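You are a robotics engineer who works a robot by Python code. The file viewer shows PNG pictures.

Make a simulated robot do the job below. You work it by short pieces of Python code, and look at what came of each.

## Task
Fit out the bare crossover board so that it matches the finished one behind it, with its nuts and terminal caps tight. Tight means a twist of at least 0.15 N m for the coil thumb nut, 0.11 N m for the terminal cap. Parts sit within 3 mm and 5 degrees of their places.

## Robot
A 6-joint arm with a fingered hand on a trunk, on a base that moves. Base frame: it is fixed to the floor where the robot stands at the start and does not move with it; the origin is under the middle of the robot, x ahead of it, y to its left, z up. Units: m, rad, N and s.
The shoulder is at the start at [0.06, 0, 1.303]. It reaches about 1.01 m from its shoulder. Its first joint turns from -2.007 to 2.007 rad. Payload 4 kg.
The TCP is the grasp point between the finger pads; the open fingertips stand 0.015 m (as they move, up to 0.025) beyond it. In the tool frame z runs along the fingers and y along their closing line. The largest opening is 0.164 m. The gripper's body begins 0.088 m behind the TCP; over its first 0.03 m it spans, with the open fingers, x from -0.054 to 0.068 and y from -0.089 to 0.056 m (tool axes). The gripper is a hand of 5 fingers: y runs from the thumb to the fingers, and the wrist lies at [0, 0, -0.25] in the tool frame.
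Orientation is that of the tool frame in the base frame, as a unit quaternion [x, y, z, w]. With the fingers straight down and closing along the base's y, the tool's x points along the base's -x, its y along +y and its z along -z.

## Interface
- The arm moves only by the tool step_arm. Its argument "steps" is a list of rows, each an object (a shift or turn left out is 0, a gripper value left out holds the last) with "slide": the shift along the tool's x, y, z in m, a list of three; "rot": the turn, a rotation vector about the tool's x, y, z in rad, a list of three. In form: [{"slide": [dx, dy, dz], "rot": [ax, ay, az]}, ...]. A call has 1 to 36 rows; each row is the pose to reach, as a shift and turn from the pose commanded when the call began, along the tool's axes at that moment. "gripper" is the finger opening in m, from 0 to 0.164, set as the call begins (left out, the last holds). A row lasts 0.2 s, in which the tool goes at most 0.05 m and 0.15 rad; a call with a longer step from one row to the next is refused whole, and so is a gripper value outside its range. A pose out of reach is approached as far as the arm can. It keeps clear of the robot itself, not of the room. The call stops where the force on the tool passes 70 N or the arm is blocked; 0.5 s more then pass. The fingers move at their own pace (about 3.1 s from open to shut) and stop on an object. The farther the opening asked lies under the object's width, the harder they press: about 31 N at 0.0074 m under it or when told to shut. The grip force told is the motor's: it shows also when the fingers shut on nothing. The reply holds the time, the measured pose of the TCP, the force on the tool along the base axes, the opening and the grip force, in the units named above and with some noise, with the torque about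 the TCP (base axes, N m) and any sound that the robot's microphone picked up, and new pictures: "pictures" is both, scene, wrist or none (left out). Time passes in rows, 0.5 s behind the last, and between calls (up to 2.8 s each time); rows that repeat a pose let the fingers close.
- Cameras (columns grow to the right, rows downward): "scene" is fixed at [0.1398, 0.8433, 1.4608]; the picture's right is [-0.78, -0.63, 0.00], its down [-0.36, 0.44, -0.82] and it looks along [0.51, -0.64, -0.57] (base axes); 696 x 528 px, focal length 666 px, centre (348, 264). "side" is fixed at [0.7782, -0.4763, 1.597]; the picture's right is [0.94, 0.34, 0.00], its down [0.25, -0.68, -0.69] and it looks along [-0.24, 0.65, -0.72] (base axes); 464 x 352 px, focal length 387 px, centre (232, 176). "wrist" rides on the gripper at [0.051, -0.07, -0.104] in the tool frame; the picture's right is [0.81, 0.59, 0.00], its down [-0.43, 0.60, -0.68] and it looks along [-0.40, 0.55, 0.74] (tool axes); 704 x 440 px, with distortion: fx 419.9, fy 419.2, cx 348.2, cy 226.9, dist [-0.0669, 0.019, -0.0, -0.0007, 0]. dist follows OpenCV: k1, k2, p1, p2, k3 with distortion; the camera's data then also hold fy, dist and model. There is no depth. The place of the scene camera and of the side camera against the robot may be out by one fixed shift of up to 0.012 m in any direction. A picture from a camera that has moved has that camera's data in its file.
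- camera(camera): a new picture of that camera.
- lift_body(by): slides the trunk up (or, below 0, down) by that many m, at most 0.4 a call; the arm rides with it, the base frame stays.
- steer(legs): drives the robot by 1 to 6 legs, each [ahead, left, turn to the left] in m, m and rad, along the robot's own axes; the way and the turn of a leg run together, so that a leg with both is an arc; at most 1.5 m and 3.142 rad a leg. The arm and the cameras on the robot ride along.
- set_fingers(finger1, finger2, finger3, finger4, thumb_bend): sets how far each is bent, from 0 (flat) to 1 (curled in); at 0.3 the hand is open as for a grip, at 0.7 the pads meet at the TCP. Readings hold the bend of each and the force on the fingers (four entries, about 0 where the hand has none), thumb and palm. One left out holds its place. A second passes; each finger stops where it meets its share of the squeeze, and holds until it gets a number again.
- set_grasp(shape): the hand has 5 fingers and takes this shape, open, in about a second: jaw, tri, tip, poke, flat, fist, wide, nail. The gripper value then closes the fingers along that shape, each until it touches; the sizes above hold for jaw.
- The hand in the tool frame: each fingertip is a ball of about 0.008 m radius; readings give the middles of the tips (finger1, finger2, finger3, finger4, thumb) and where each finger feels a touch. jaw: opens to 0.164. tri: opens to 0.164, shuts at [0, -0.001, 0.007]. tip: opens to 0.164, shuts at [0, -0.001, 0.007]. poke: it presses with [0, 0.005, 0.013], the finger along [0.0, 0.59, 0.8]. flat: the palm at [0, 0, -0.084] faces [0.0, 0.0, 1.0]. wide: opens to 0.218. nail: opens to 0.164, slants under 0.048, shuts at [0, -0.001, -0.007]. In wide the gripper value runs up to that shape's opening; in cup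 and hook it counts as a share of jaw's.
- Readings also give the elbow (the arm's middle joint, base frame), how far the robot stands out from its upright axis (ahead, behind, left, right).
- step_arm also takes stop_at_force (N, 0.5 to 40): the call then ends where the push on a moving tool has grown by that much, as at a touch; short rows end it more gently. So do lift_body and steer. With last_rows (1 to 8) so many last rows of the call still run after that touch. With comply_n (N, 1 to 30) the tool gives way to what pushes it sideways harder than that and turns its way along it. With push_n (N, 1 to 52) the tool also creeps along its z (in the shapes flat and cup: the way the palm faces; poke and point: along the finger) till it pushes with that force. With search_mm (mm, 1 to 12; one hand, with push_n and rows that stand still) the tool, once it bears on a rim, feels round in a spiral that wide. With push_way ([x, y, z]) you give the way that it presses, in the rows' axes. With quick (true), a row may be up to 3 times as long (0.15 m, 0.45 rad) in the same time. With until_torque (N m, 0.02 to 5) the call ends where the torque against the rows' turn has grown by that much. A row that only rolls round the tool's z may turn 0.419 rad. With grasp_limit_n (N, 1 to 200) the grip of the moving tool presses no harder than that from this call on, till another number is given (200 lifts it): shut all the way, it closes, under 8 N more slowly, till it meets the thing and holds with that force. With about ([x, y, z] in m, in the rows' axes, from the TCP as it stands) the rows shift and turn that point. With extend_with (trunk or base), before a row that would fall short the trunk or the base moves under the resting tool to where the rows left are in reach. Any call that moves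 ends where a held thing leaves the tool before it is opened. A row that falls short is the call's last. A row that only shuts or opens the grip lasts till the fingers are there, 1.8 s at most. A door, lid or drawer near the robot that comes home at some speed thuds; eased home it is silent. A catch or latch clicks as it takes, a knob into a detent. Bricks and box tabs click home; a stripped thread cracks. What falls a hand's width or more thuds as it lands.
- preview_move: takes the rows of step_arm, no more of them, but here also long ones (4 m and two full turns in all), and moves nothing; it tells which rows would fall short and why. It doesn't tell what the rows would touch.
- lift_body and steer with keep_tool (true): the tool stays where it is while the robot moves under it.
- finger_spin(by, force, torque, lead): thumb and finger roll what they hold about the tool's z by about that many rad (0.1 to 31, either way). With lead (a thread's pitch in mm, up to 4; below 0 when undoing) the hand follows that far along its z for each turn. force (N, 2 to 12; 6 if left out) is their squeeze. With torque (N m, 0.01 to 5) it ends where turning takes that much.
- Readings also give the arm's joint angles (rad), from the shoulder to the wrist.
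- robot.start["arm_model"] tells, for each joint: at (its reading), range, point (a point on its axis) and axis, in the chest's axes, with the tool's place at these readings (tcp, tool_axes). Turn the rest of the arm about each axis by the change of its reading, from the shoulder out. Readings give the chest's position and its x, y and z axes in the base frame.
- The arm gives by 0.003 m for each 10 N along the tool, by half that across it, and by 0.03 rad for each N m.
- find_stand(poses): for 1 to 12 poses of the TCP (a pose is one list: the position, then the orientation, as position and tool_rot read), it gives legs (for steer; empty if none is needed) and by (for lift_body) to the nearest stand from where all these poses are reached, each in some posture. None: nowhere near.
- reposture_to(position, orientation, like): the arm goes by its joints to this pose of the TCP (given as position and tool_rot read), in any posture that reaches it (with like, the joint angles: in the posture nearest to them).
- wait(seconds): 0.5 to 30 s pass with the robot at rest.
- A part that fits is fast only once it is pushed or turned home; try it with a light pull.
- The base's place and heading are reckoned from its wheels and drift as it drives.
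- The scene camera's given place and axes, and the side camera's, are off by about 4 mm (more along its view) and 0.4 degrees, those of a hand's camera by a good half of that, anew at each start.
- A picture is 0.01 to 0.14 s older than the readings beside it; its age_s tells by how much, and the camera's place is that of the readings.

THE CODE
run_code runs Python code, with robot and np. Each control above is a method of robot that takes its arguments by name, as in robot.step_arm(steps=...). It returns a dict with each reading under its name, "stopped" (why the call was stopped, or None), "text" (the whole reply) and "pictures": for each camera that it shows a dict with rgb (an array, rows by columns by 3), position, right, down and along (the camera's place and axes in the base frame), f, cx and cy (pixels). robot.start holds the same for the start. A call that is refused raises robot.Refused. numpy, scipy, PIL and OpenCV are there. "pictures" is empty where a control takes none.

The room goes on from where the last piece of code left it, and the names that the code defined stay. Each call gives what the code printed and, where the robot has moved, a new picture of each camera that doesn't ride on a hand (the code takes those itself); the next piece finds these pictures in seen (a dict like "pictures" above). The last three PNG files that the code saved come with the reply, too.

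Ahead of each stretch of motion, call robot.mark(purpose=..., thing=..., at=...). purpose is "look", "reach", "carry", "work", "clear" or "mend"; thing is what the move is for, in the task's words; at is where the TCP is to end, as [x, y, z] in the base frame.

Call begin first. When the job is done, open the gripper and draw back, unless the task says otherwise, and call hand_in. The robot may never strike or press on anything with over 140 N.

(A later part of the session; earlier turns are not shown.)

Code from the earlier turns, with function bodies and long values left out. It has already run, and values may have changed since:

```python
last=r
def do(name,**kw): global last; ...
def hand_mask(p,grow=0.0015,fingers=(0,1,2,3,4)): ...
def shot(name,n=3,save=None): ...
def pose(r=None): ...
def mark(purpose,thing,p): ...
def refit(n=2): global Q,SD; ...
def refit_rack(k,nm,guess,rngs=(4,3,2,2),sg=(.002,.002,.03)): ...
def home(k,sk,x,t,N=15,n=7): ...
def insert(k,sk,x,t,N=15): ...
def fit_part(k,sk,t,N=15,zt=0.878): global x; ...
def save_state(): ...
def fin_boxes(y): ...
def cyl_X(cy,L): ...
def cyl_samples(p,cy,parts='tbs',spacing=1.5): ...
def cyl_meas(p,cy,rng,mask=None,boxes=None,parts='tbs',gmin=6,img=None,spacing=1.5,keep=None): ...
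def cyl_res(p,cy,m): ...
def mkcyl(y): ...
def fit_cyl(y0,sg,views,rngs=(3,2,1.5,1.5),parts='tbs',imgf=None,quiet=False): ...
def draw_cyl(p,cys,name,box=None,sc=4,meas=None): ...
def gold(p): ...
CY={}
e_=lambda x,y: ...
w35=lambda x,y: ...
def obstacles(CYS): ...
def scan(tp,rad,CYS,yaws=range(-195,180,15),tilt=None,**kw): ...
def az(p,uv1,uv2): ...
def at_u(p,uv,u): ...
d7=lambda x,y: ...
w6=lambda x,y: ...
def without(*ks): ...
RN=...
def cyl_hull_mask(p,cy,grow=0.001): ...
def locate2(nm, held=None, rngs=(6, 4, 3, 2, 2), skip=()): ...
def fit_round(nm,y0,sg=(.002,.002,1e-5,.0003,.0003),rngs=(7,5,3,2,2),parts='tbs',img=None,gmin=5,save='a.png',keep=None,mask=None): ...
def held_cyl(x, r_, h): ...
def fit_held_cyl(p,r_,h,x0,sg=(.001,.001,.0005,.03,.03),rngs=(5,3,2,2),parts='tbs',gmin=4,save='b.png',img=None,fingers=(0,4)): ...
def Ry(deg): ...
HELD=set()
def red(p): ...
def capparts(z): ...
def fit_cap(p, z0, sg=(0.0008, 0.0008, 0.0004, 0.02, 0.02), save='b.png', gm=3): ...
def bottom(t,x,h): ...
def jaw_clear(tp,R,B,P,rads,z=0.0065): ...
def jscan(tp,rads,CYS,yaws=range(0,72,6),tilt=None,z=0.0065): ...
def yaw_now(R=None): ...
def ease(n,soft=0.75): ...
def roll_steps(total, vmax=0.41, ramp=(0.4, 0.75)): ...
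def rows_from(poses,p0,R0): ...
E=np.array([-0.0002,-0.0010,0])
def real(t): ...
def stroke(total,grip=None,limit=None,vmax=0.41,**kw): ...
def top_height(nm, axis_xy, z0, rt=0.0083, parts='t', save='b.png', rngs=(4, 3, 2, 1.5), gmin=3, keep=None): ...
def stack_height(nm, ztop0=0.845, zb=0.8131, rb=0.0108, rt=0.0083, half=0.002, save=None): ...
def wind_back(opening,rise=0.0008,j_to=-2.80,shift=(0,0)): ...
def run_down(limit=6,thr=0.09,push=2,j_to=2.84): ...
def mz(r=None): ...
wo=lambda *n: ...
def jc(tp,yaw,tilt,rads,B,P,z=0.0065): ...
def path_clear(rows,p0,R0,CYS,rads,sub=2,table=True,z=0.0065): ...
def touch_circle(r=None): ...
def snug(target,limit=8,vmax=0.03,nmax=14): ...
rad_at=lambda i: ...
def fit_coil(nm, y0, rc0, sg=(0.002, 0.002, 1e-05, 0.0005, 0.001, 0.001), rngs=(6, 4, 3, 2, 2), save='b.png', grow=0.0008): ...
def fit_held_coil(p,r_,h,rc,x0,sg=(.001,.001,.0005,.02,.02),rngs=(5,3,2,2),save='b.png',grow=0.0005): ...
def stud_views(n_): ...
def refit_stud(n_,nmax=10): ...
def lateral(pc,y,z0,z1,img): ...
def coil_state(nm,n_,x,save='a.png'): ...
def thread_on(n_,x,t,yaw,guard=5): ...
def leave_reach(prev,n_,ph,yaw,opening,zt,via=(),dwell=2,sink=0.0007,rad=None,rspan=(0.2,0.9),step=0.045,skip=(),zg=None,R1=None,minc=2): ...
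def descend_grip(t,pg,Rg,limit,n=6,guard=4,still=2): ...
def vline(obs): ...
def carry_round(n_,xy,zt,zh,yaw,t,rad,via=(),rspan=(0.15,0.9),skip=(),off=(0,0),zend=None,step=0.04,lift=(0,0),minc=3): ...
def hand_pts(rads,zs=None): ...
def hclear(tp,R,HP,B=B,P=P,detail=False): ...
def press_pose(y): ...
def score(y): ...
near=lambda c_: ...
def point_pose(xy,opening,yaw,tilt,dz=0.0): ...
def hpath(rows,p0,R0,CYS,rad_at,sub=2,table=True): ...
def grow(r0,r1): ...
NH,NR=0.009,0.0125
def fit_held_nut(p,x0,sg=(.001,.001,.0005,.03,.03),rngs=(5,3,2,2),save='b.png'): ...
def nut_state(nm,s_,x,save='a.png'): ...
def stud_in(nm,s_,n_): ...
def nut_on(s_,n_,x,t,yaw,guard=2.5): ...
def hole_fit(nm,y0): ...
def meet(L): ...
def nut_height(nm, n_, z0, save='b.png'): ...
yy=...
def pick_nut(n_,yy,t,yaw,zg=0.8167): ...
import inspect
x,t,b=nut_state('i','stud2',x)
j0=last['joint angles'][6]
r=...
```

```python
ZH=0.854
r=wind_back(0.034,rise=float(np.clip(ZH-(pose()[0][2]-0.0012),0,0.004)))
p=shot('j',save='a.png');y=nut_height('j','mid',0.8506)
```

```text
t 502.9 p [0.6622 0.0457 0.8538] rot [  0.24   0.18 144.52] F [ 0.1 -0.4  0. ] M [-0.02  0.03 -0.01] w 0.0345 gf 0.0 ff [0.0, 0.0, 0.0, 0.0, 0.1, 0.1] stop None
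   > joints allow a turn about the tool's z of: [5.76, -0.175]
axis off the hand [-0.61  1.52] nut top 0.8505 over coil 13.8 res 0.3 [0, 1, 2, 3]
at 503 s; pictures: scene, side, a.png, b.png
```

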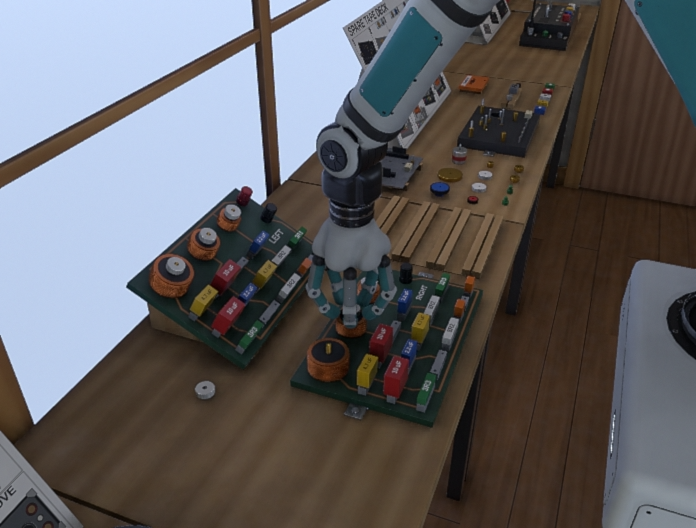

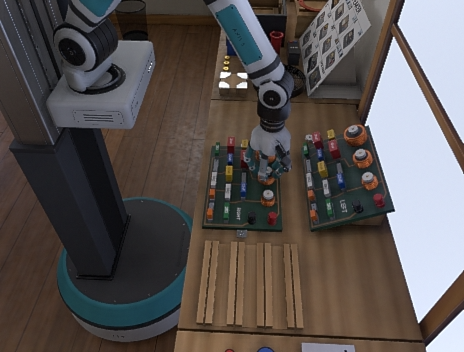

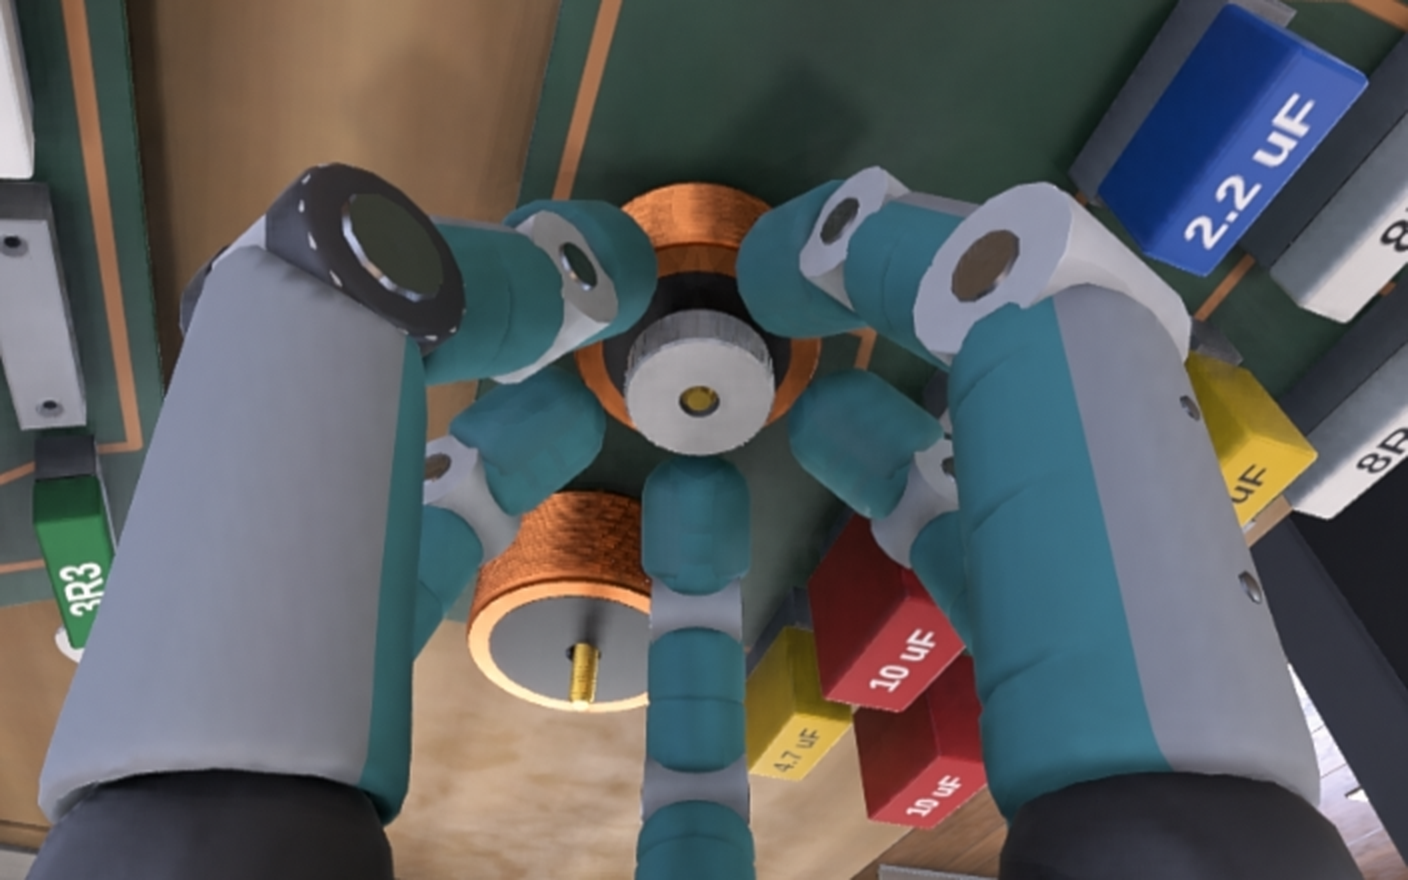

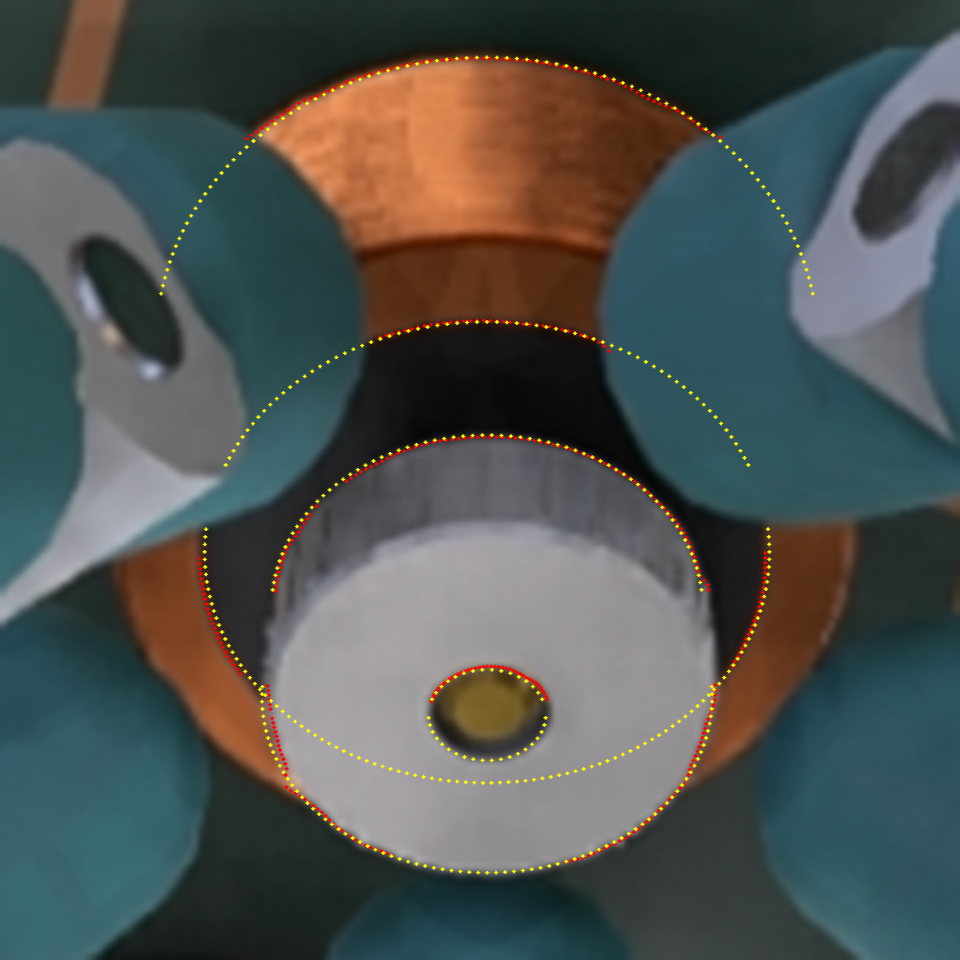

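```python
def run_down2(shift=(0,0),limit=6,thr=0.10,push=2,j_to=2.84):
    j0=last['joint angles'][6];sl=[float(shift[0]),float(shift[1]),0.0]
    rows=[{'slide':sl}]+[{'slide':sl,'rot':[0,0,float(a)]} for a in roll_steps(j_to-j0)]
    r=do('step_arm',steps=rows,gripper=0.0,grasp_limit_n=limit,push_n=push,until_torque=thr);print('turned',round(r['joint angles'][6]-j0,2));return r
r=run_down2(shift=0.65*(y[:2]-E[:2]))
p=shot('j',save='a.png');y=nut_height('j','mid',0.8498)
```

```text
t 507.9 p [0.6626 0.0471 0.8525] rot [   0.11   -0.14 -178.54] F [-0.5  0.1  2. ] M [-0.    0.03  0.01] w 0.0217 gf 5.7 ff [7.0, 4.5, 6.2, 5.4, 5.0, 0.0] stop None
   > touch: [[0.0114, -0.0043, 0.0073], [0.0078, 0.0098, 0.006], [-0.0065, 0.0112, 0.0068], [-0.0109, -0.0039, 0.006], [0.0011, -0.0119, 0.0063]]
   > joints allow a turn about the tool's z of: [0.175, -5.76]
turned 5.64
axis off the hand [ 0.15 -0.11] nut top 0.8494 over coil 12.76 res 0.26 [0, 1, 2, 3]
at 508 s; pictures: scene, side, a.png, b.png
```

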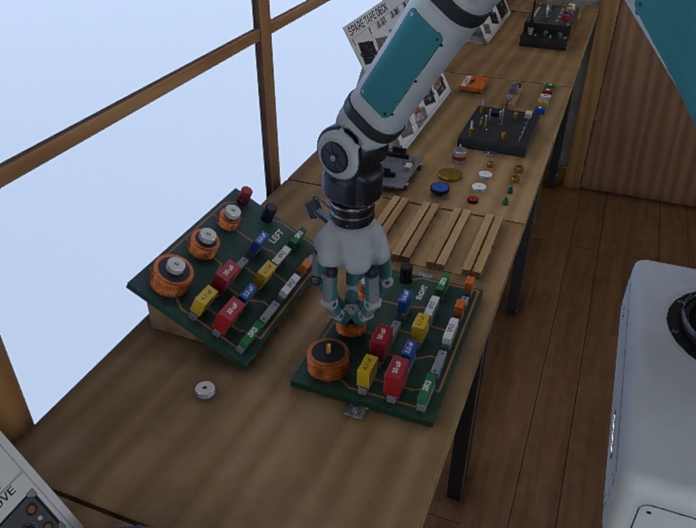

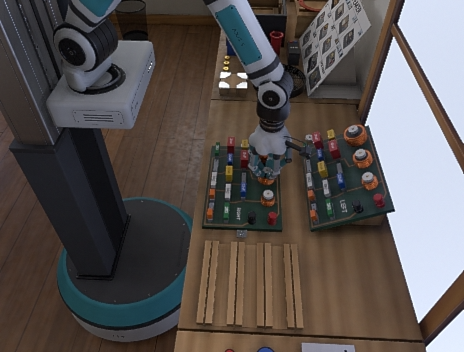

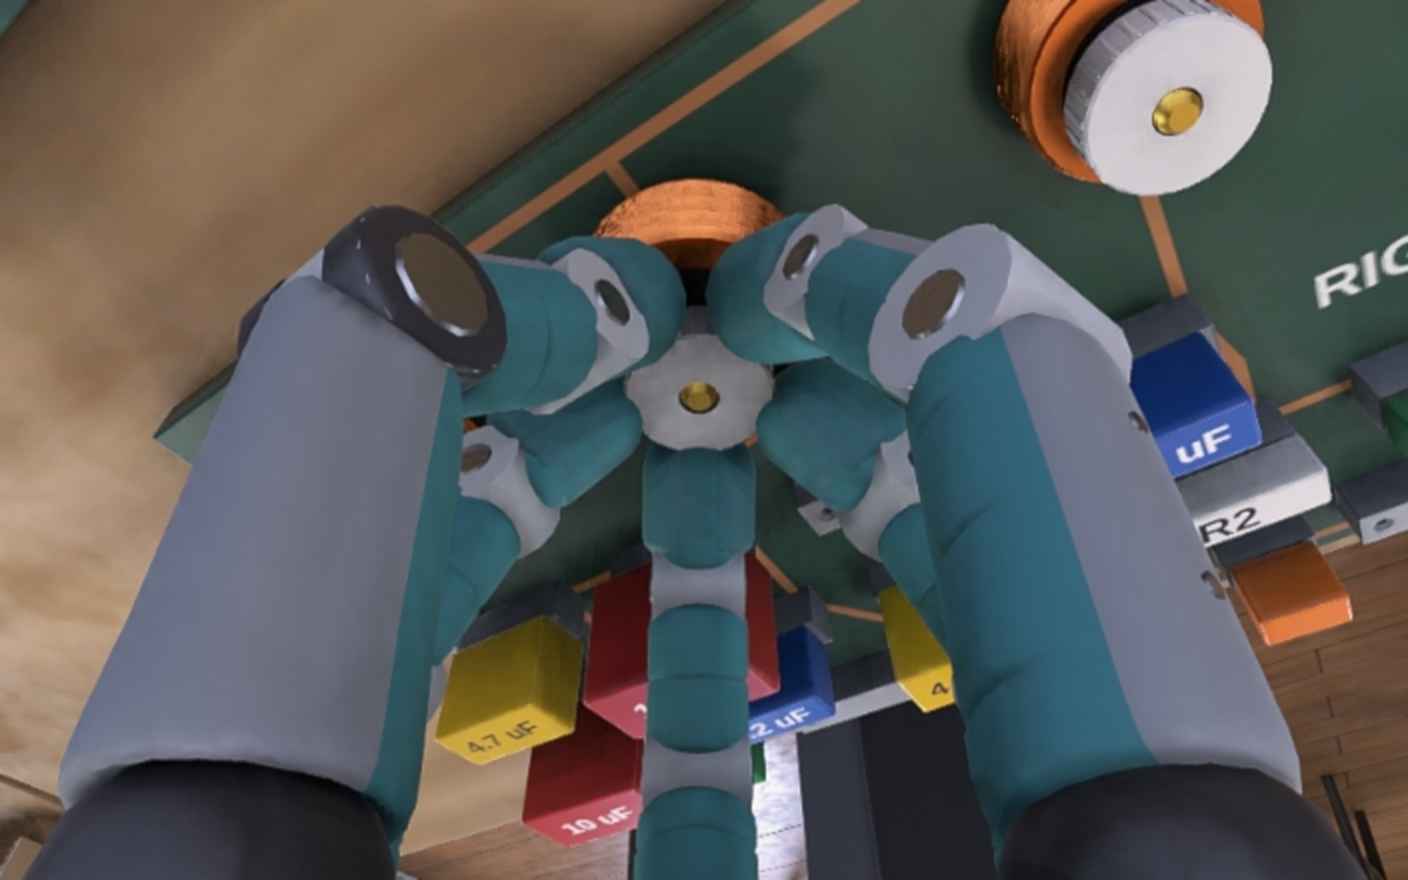

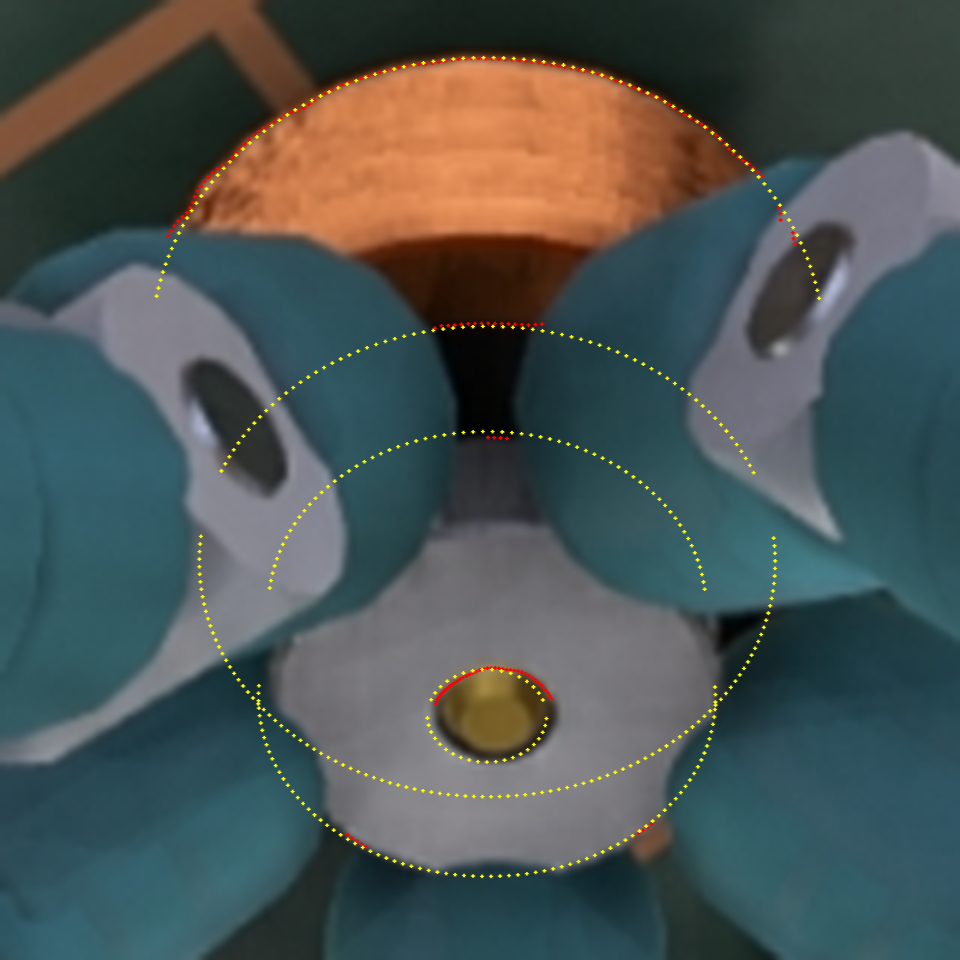

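```python
ZH=0.853
r=wind_back(0.034,rise=float(np.clip(ZH-(pose()[0][2]-0.0012),0,0.004)))
p=shot('j',save='a.png');y=nut_height('j','mid',0.8494)
sh=0.65*(y[:2]-E[:2]);sh=sh if np.linalg.norm(sh)>0.0005 else np.zeros(2)
r=run_down2(shift=sh);print(mz())
p=shot('k',save='a.png');y=nut_height('k','mid',0.8485)
```

```text
t 512.8 p [0.6624 0.0469 0.8546] rot [ -0.03  -0.21 145.83] F [-0.1 -0.5  0. ] M [0.06 0.02 0.01] w 0.0347 gf 0.0 ff [0.1, 0.1, 0.0, 0.0, 0.0, 0.0] stop None
   > joints allow a turn about the tool's z of: [5.76, -0.175]
axis off the hand [0.03 0.35] nut top 0.8493 over coil 12.64 res 0.28 [0, 1, 2, 3]
t 518.5 p [0.6633 0.0463 0.8537] rot [  -0.36    0.18 -178.95] F [-1.   0.4  1.4] M [0.   0.01 0.04] w 0.0216 gf 5.9 ff [4.9, 5.5, 7.0, 4.9, 6.0, 0.0] stop None
   > touch: [[0.0124, -0.0026, 0.0057], [0.0073, 0.011, 0.0059], [-0.007, 0.0099, 0.0067], [-0.01, -0.0038, 0.006], [-0.0006, -0.0124, 0.0057]]
   > joints allow a turn about the tool's z of: [0.175, -5.76]
turned 5.67
0.04
axis off the hand [-0.37  0.06] nut top 0.8495 over coil 12.84 res 0.24 [0, 1, 2, 3]
at 518 s; pictures: scene, side, a.png, b.png
```

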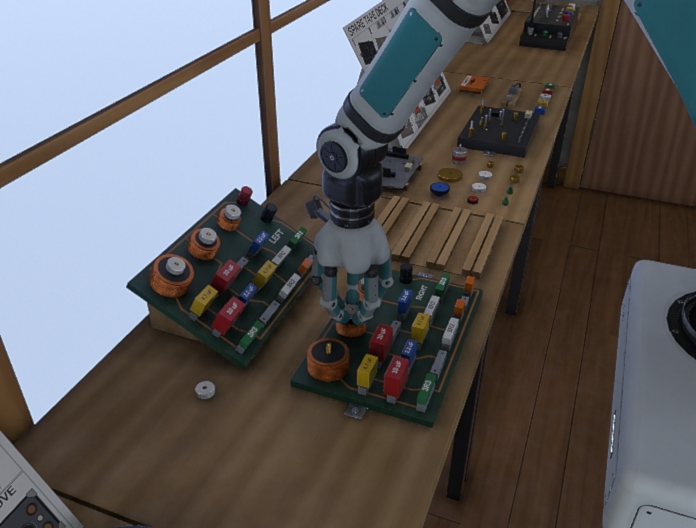

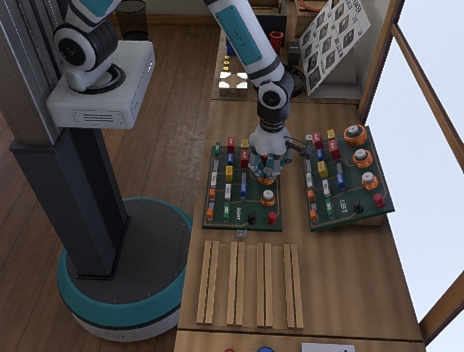

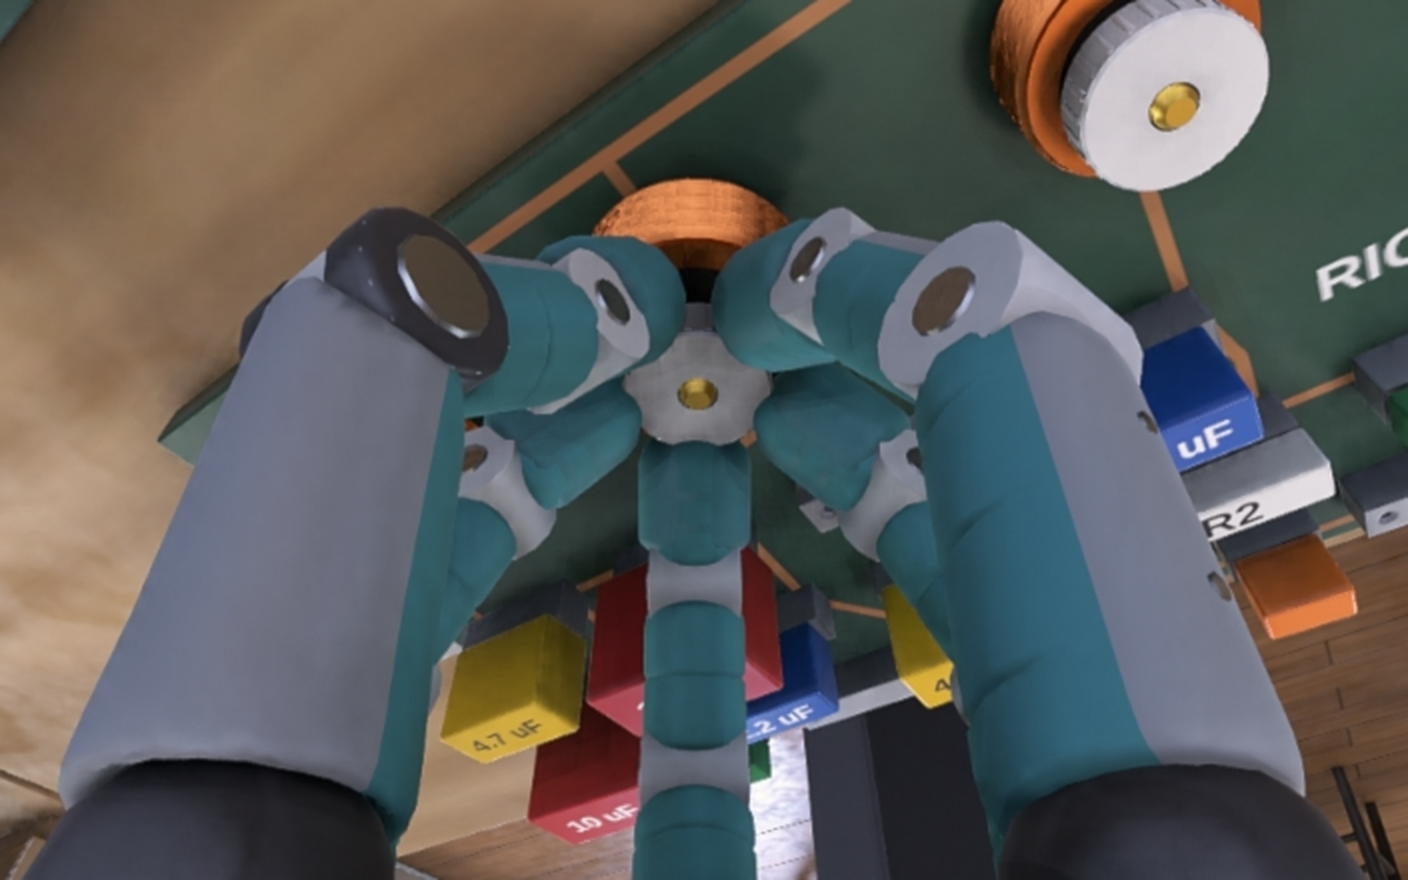

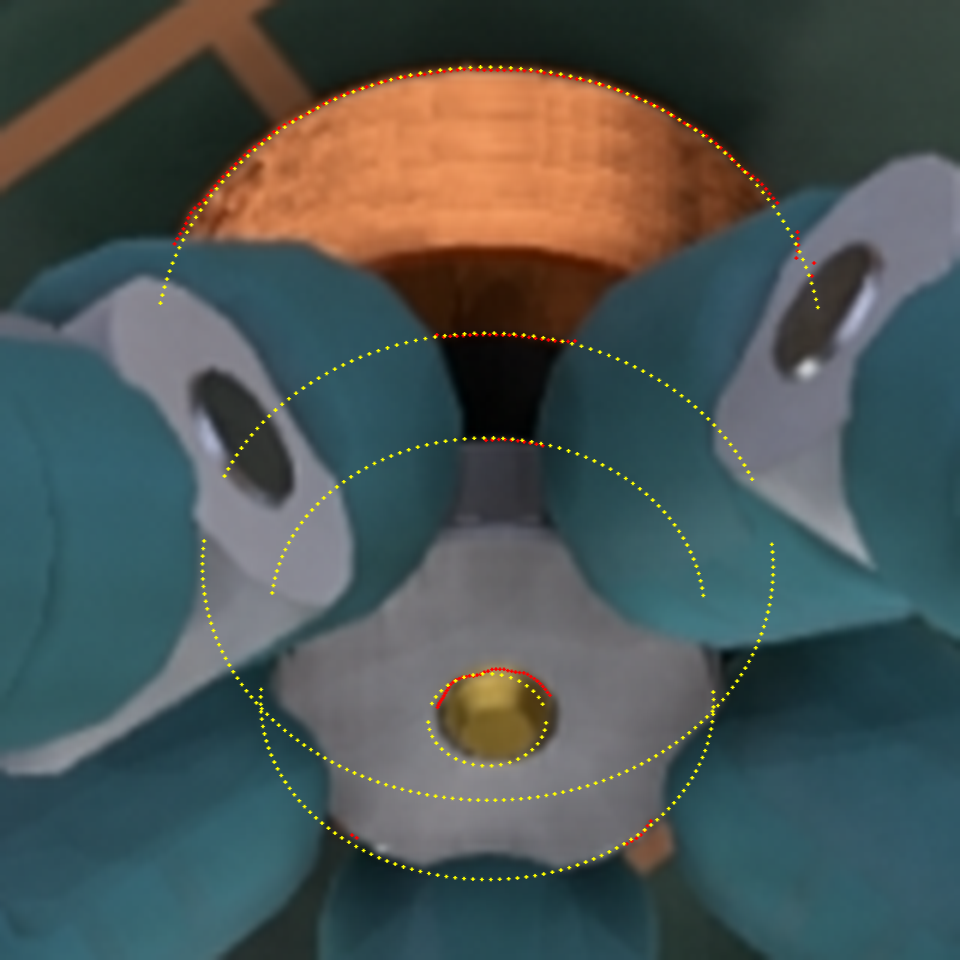

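```python
r=wind_back(0.034,rise=float(np.clip(0.8525-(pose()[0][2]-0.0006),0,0.004)),j_to=-1.6)
p=shot('j',save='a.png');y=nut_height('j','mid',0.849)
sh=0.65*(y[:2]-E[:2]);sh=sh if np.linalg.norm(sh)>0.0005 else np.zeros(2)
r=run_down2(shift=sh,j_to=2.6);print(mz())
p=shot('k',save='a.png');y=nut_height('k','mid',0.8485)
```

```text
t 522.9 p [0.6635 0.0452 0.8529] rot [-0.25  0.13 76.28] F [-0.9  0.5 -0.2] M [-0.01  0.    0.01] w 0.0335 gf 0.1 ff [0.0, 0.0, 0.0, 0.0, 0.0, 0.0] stop None
   > joints allow a turn about the tool's z of: [4.538, -1.396]
axis off the hand [0.7  0.63] nut top 0.8487 over coil 12.02 res 0.35 [0, 1, 2, 3]
t 527.6 p [0.6619 0.0452 0.8522] rot [  0.15  -0.21 -97.98] F [ 0.9 -0.9  0.2] M [-0.01  0.01  0.06] w 0.0198 gf 6.4 ff [4.1, 5.5, 6.0, 6.2, 6.4, 0.1] stop stopped in row 11: the torque grew by the amount asked; the commanded pose is now the measured one
   > touch: [[0.0113, -0.0036, 0.0063], [0.0054, 0.0096, 0.0066], [-0.008, 0.0108, 0.0073], [-0.0118, -0.004, 0.0073], [0.0018, -0.0118, 0.0073]]
   > joints allow a turn about the tool's z of: [1.571, -4.363]
   > stopped in row 11: the torque grew by the amount asked; the commanded pose is now the measured one
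turned 3.04
0.06
axis off the hand [ 0.05 -0.84] nut top 0.8495 over coil 12.88 res 0.19 [0, 1, 2, 3]
at 528 s; pictures: scene, side, a.png, b.png
```

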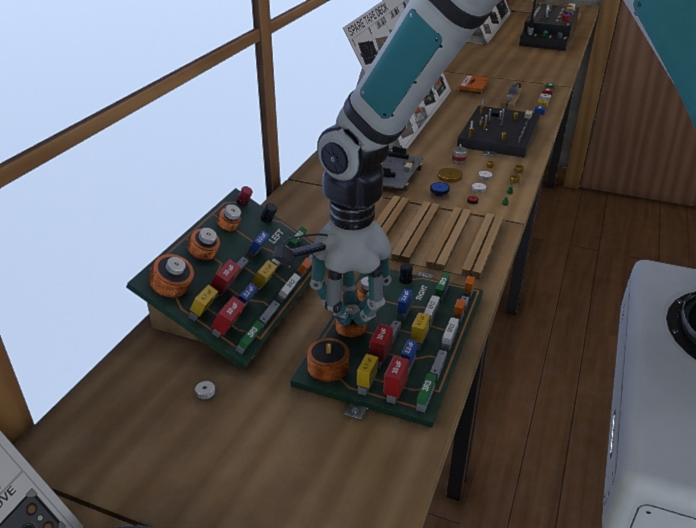

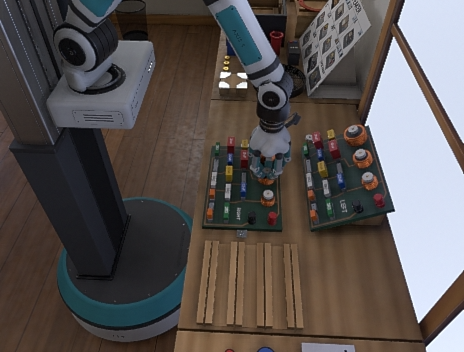

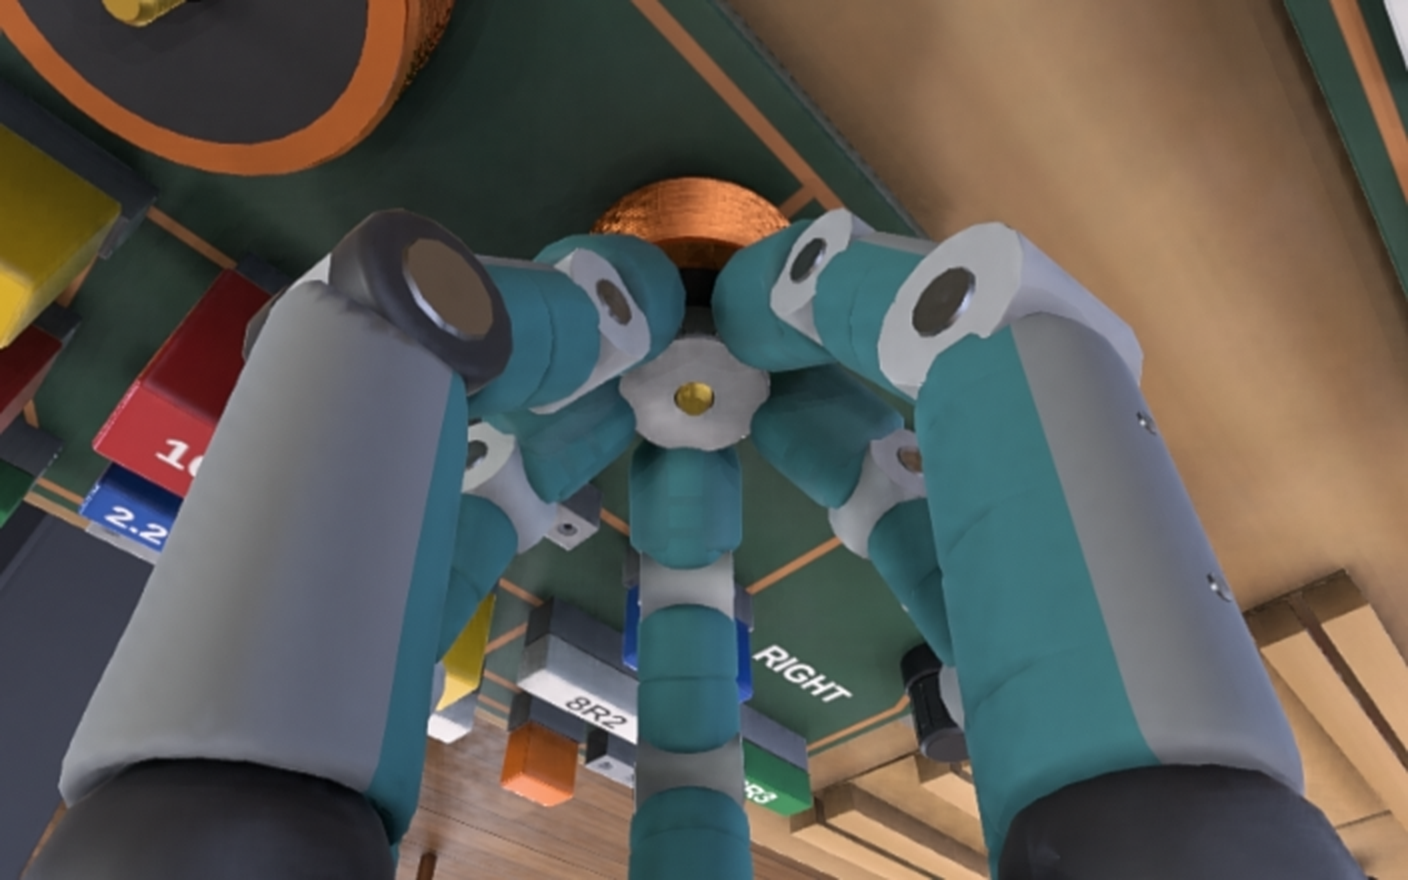

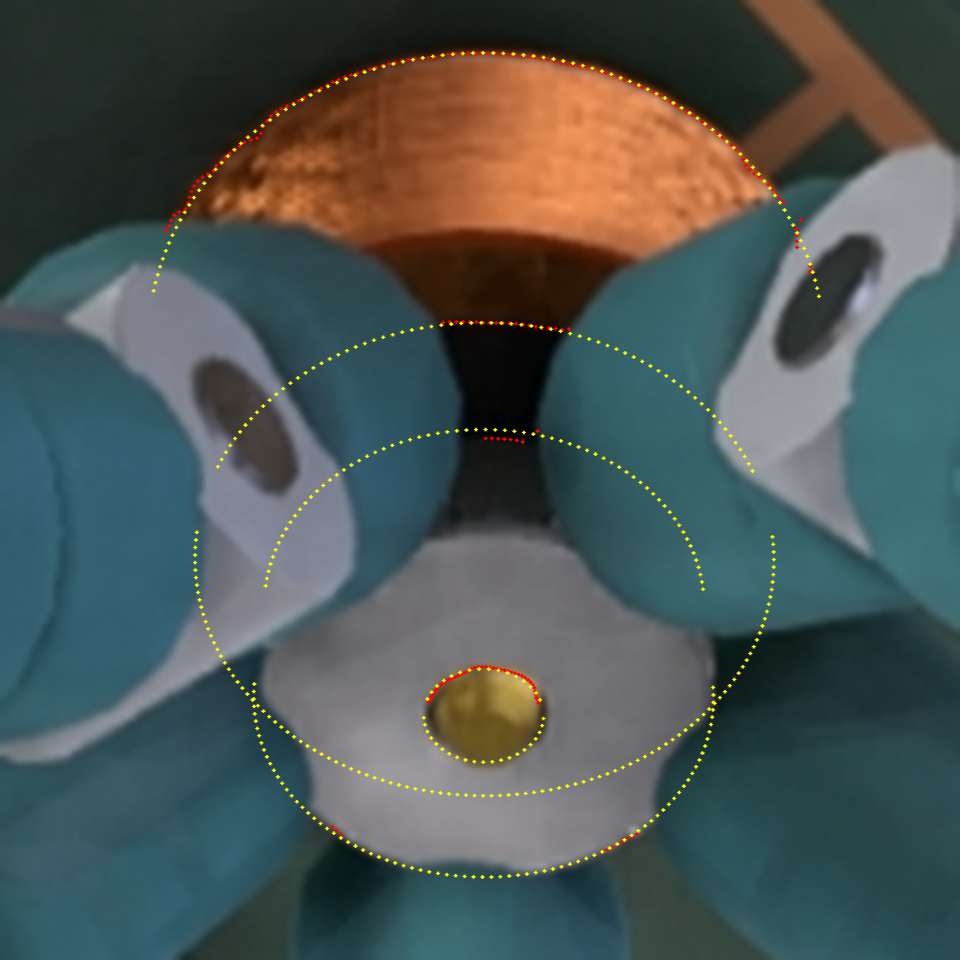

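```python
r=snug(0.225,limit=9)
r=do('wait',seconds=0.5);print('Mz',mz())
```

```text
t 532.4 p [0.6617 0.0452 0.852 ] rot [   0.08   -0.11 -121.75] F [ 0.4 -0.2  0.5] M [-0.02  0.02  0.21] w 0.0195 gf 9.2 ff [6.7, 10.2, 8.8, 10.3, 9.3, 0.0] stop None
   > touch: [[0.0113, -0.0044, 0.0062], [0.0063, 0.0101, 0.0073], [-0.0067, 0.0106, 0.0062], [-0.0118, -0.0045, 0.0072], [-0.001, -0.0125, 0.0062]]
   > joints allow a turn about the tool's z of: [1.047, -4.887]
snug turned 0.417 Mz 0.21
t 532.9 p [0.6617 0.0452 0.852 ] rot [  -0.03   -0.19 -121.75] F [ 0.8 -0.2  0.1] M [ 0.02 -0.01  0.19] w 0.0195 gf 8.6 ff [6.7, 9.9, 8.8, 10.3, 9.5, 0.0] stop None
   > mean force: [0.94, 0.06, 0.06]
   > touch: [[0.0111, -0.0037, 0.0063], [0.0071, 0.0095, 0.0069], [-0.0066, 0.009, 0.0057], [-0.0124, -0.0041, 0.009], [-0.0016, -0.0136, 0.0062]]
Mz 0.19
at 533 s; pictures: scene, side
```

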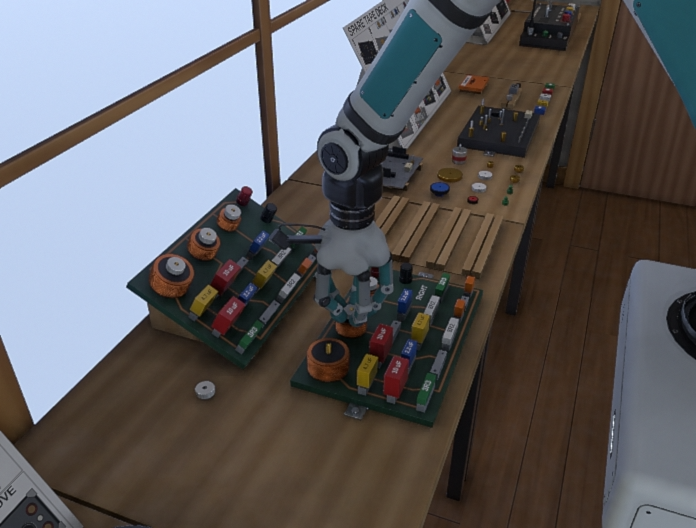

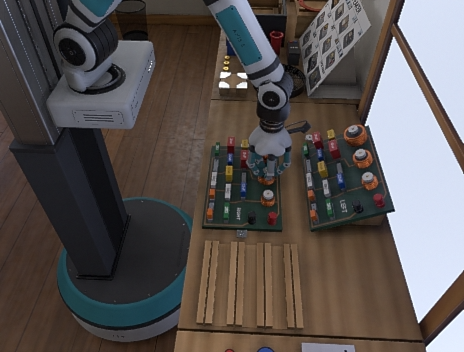

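```python
CY['nutC']=np.array([0.6611,0.046,0.8400,0.0125,0.8491]);HELD.discard('nutC')
for zt_ in (0.843,0.817):
    for op in (0.034,0.036):
        print(zt_,op);jscan(np.r_[CY['nutB'][:2],zt_],[(op+0.016)/2,0.0205],wo('nutB'),yaws=list(range(-14,10,2)))
p=shot('k2',save=None);t=locate2('k2')
```

```text
0.843 0.034
  -14:16 -12:16 -10:15 -8:13 -6:12 -4:10 -2:8 0:7 2:6 4:5(fpB1) 6:5(fpB1) 8:4(fpB1)
0.843 0.036
  -14:15 -12:16 -10:15 -8:13 -6:11 -4:10 -2:8 0:7 2:6(fpB1) 4:5(fpB1) 6:4(fpB1) 8:4(fpB1)
0.817 0.034
  -14:4(fboard) -12:5(fboard) -10:6(fboard) -8:7 -6:8 -4:8 -2:7 0:6 2:6(fboard) 4:5(fboard) 6:5(fboard) 8:4(fboard)
0.817 0.036
  -14:3(fboard) -12:4(fboard) -10:5(fboard) -8:7 -6:8 -4:7 -2:6 0:6(fboard) 2:5(fboard) 4:5(fboard) 6:4(fboard) 8:4(fboard)
tool [0.6612 0.0451 0.852 ] yaw -121.8 z axis [ 0.11 -0.22] vs read [-1.37 -0.67 -0.58] n 621 res 0.35
at 533 s; pictures: none, as the robot has not moved
```

```python
r=leave_reach('nutC','nutB',np.r_[CY['nutB'][:2]+[-0.001,0.002],0.843],-5,0.035,0.887,via=[(0.728,0.232)],dwell=1,sink=0,zg=0.817,skip=('stud2',),rspan=(0.15,0.85))
p=shot('h_nutB',save='b.png');t=locate2('h_nutB')
yy=fit_round('h_nutB',CY['nutB'],parts='tbs',mask=hand_mask(p['pc'],grow=0.0005));print(yy)
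```

```text
29 rows, clearance (1.4, 'f4', 'mid', 0) (12.8, 'f4', 'fpB1', 24)
Traceback (most recent call last):
  File "code154", line 1, in <module>
    r=leave_reach('nutC','nutB',np.r_[CY['nutB'][:2]+[-0.001,0.002],0.843],-5,0.035,0.887,via=[(0.728,0.232)],dwell=1,sink=0,zg=0.817,skip=('stud2',),rspan=(0.15,0.85))
  File "code109", line 7, in leave_reach
    if min(c[0],c2[0])<minc: raise RuntimeError('tight')
                             ^^^^^^^^^^^^^^^^^^^^^^^^^^^
RuntimeError: tight
at 533 s; pictures: none, as the robot has not moved
```

```python
r=leave_reach('nutC','nutB',np.r_[CY['nutB'][:2]+[-0.001,0.002],0.843],-5,0.035,0.887,via=[(0.728,0.232)],dwell=1,sink=-0.0005,zg=0.817,skip=('stud2','mid'),rspan=(0.15,0.85))
p=shot('h_nutB',save='b.png');t=locate2('h_nutB')
yy=fit_round('h_nutB',CY['nutB'],parts='tbs',mask=hand_mask(p['pc'],grow=0.0005));print(yy)
```

```text
29 rows, clearance (12.8, 'f4', 'fpB1', 28) (12.8, 'f4', 'fpB1', 24)
t 539.9 p [0.7983 0.2323 0.8422] rot [ 0.    0.   -5.57] F [-0.6 -0.3  0. ] M [-0.01 -0.04 -0.02] w 0.0344 gf 0.0 ff [0.0, 0.0, 0.0, 0.1, 0.1, 0.0] stop None
   > joints allow a turn about the tool's z of: [2.793, -3.142]
[-0.108, 0.808, 0.0, 1.567, -0.002, 0.766, 0.206]
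tool [0.7987 0.2327 0.8425] yaw -5.5 z axis [-0.07 -0.12] vs read [-0.83 -0.36 -0.3 ] n 124 res 0.08
round [0.7982 0.2315 0.803  0.0121 0.8122] moved [-0.4 -0.1 -0.  -0.4  0.7] 126 0.19
[0.7982 0.2315 0.803  0.0121 0.8122]
at 540 s; pictures: scene, side, b.png, a.png
```

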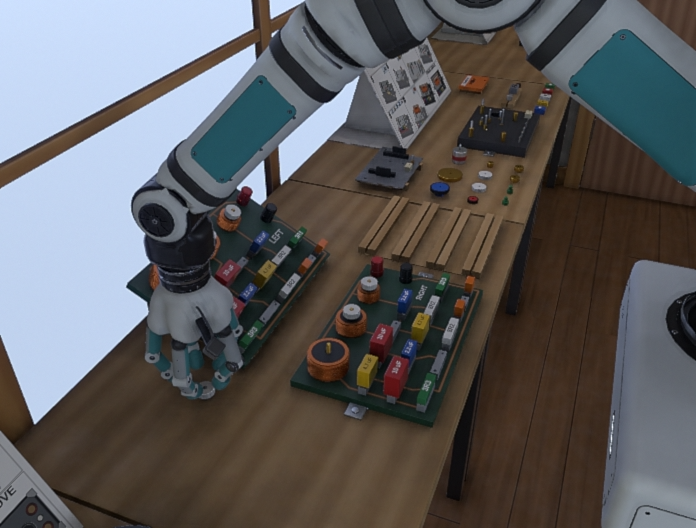

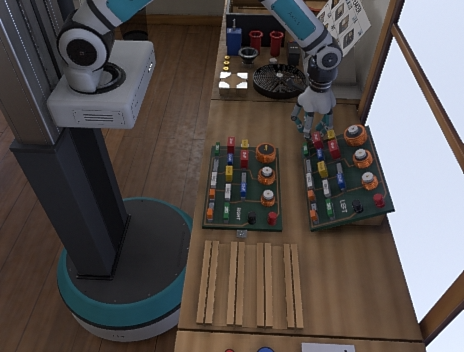

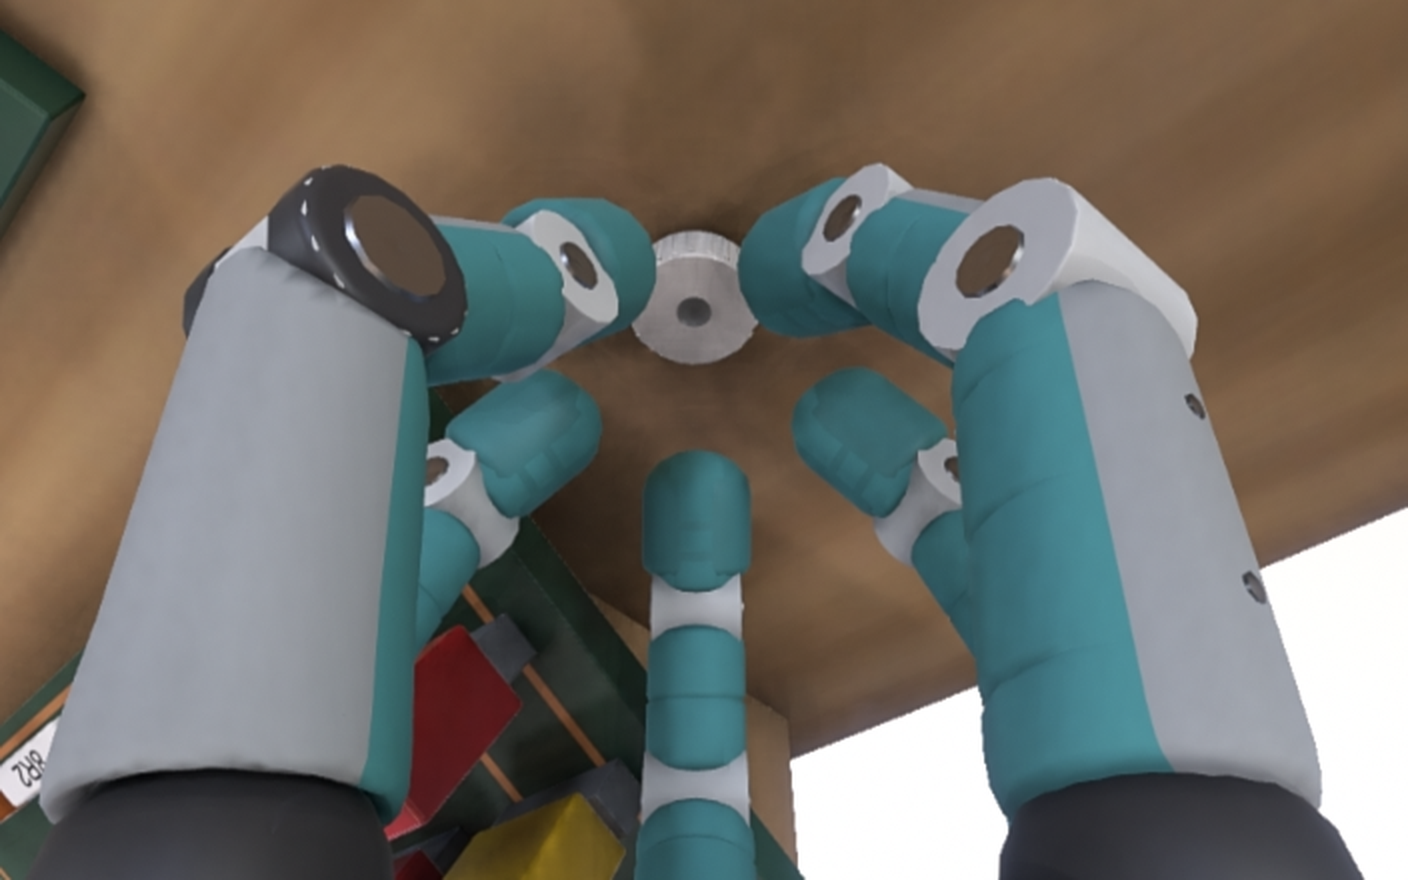

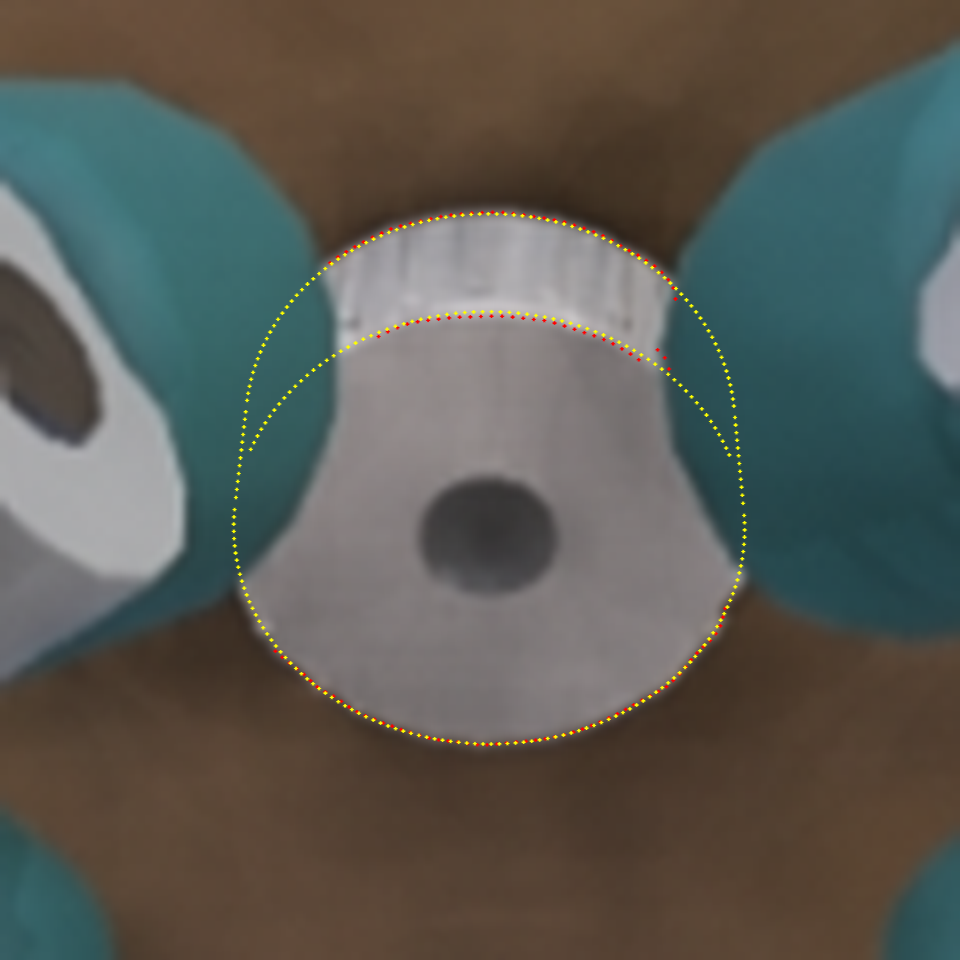

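```python
print(NR,NH)
res_=pick_nut('nutB',yy,t,-5.5,zg=0.8169)
if res_ is not None: x,t=res_
print(x,t)
```

```text
0.0125 0.009
t 541.8 p [0.7996 0.2315 0.8159] rot [ 0.    0.   -5.57] F [0.3 0.4 0.1] M [-0.04 -0.03 -0.01] w 0.0344 gf 0.0 ff [0.0, 0.0, 0.1, 0.0, 0.0, 0.0] stop None
   > joints allow a turn about the tool's z of: [2.793, -3.142]
[[0.0246, -0.0075, 0.0052], [0.0144, 0.0208, 0.0071], [-0.015, 0.0194, 0.0072], [-0.0251, -0.0085, 0.0072], [-0.0001, -0.0243, 0.0066]]
t 543.0 p [0.7995 0.2315 0.8158] rot [ 0.    0.   -5.57] F [-0.3 -0.6 -1. ] M [ 0.04 -0.    0.01] w 0.0187 gf 6.0 ff [5.3, 5.7, 5.5, 4.9, 5.7, 0.0] stop None
   > mean force: [-0.22, -0.18, 0.63]
   > touch: [[0.0124, -0.0056, 0.0066], [0.0069, 0.0102, 0.0076], [-0.006, 0.0103, 0.0064], [-0.0106, -0.0025, 0.0065], [0.0009, -0.012, 0.0073]]
   > joints allow a turn about the tool's z of: [2.793, -3.142]
[0.65, 0.65, 0.65, 0.66, 0.65] [[0.0176, -0.006, 0.0068], [0.0104, 0.015, 0.0068], [-0.0105, 0.0137, 0.0067], [-0.0152, -0.0051, 0.0062], [0.0002, -0.0178, 0.007]]
nut [ 0.75 -1.08  8.38] [-0.27 -0.61] sd [0.15 0.2  0.28] [0.58 0.66] 173 0.11
tool [0.8002 0.2319 0.8165] yaw -5.6 z axis [ 0.01 -0.09] vs read [0. 0. 0.] no landmarks
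[ 0.0008 -0.0011  0.0084 -0.0047 -0.0106] (array([0.8002, 0.2319, 0.8165]), array([[ 0.0978,  0.9952,  0.0002],
       [ 0.9952, -0.0978, -0.0016],
       [-0.0016,  0.0004, -1.    ]]))
at 543 s; pictures: scene, side, a.png, b.png
```

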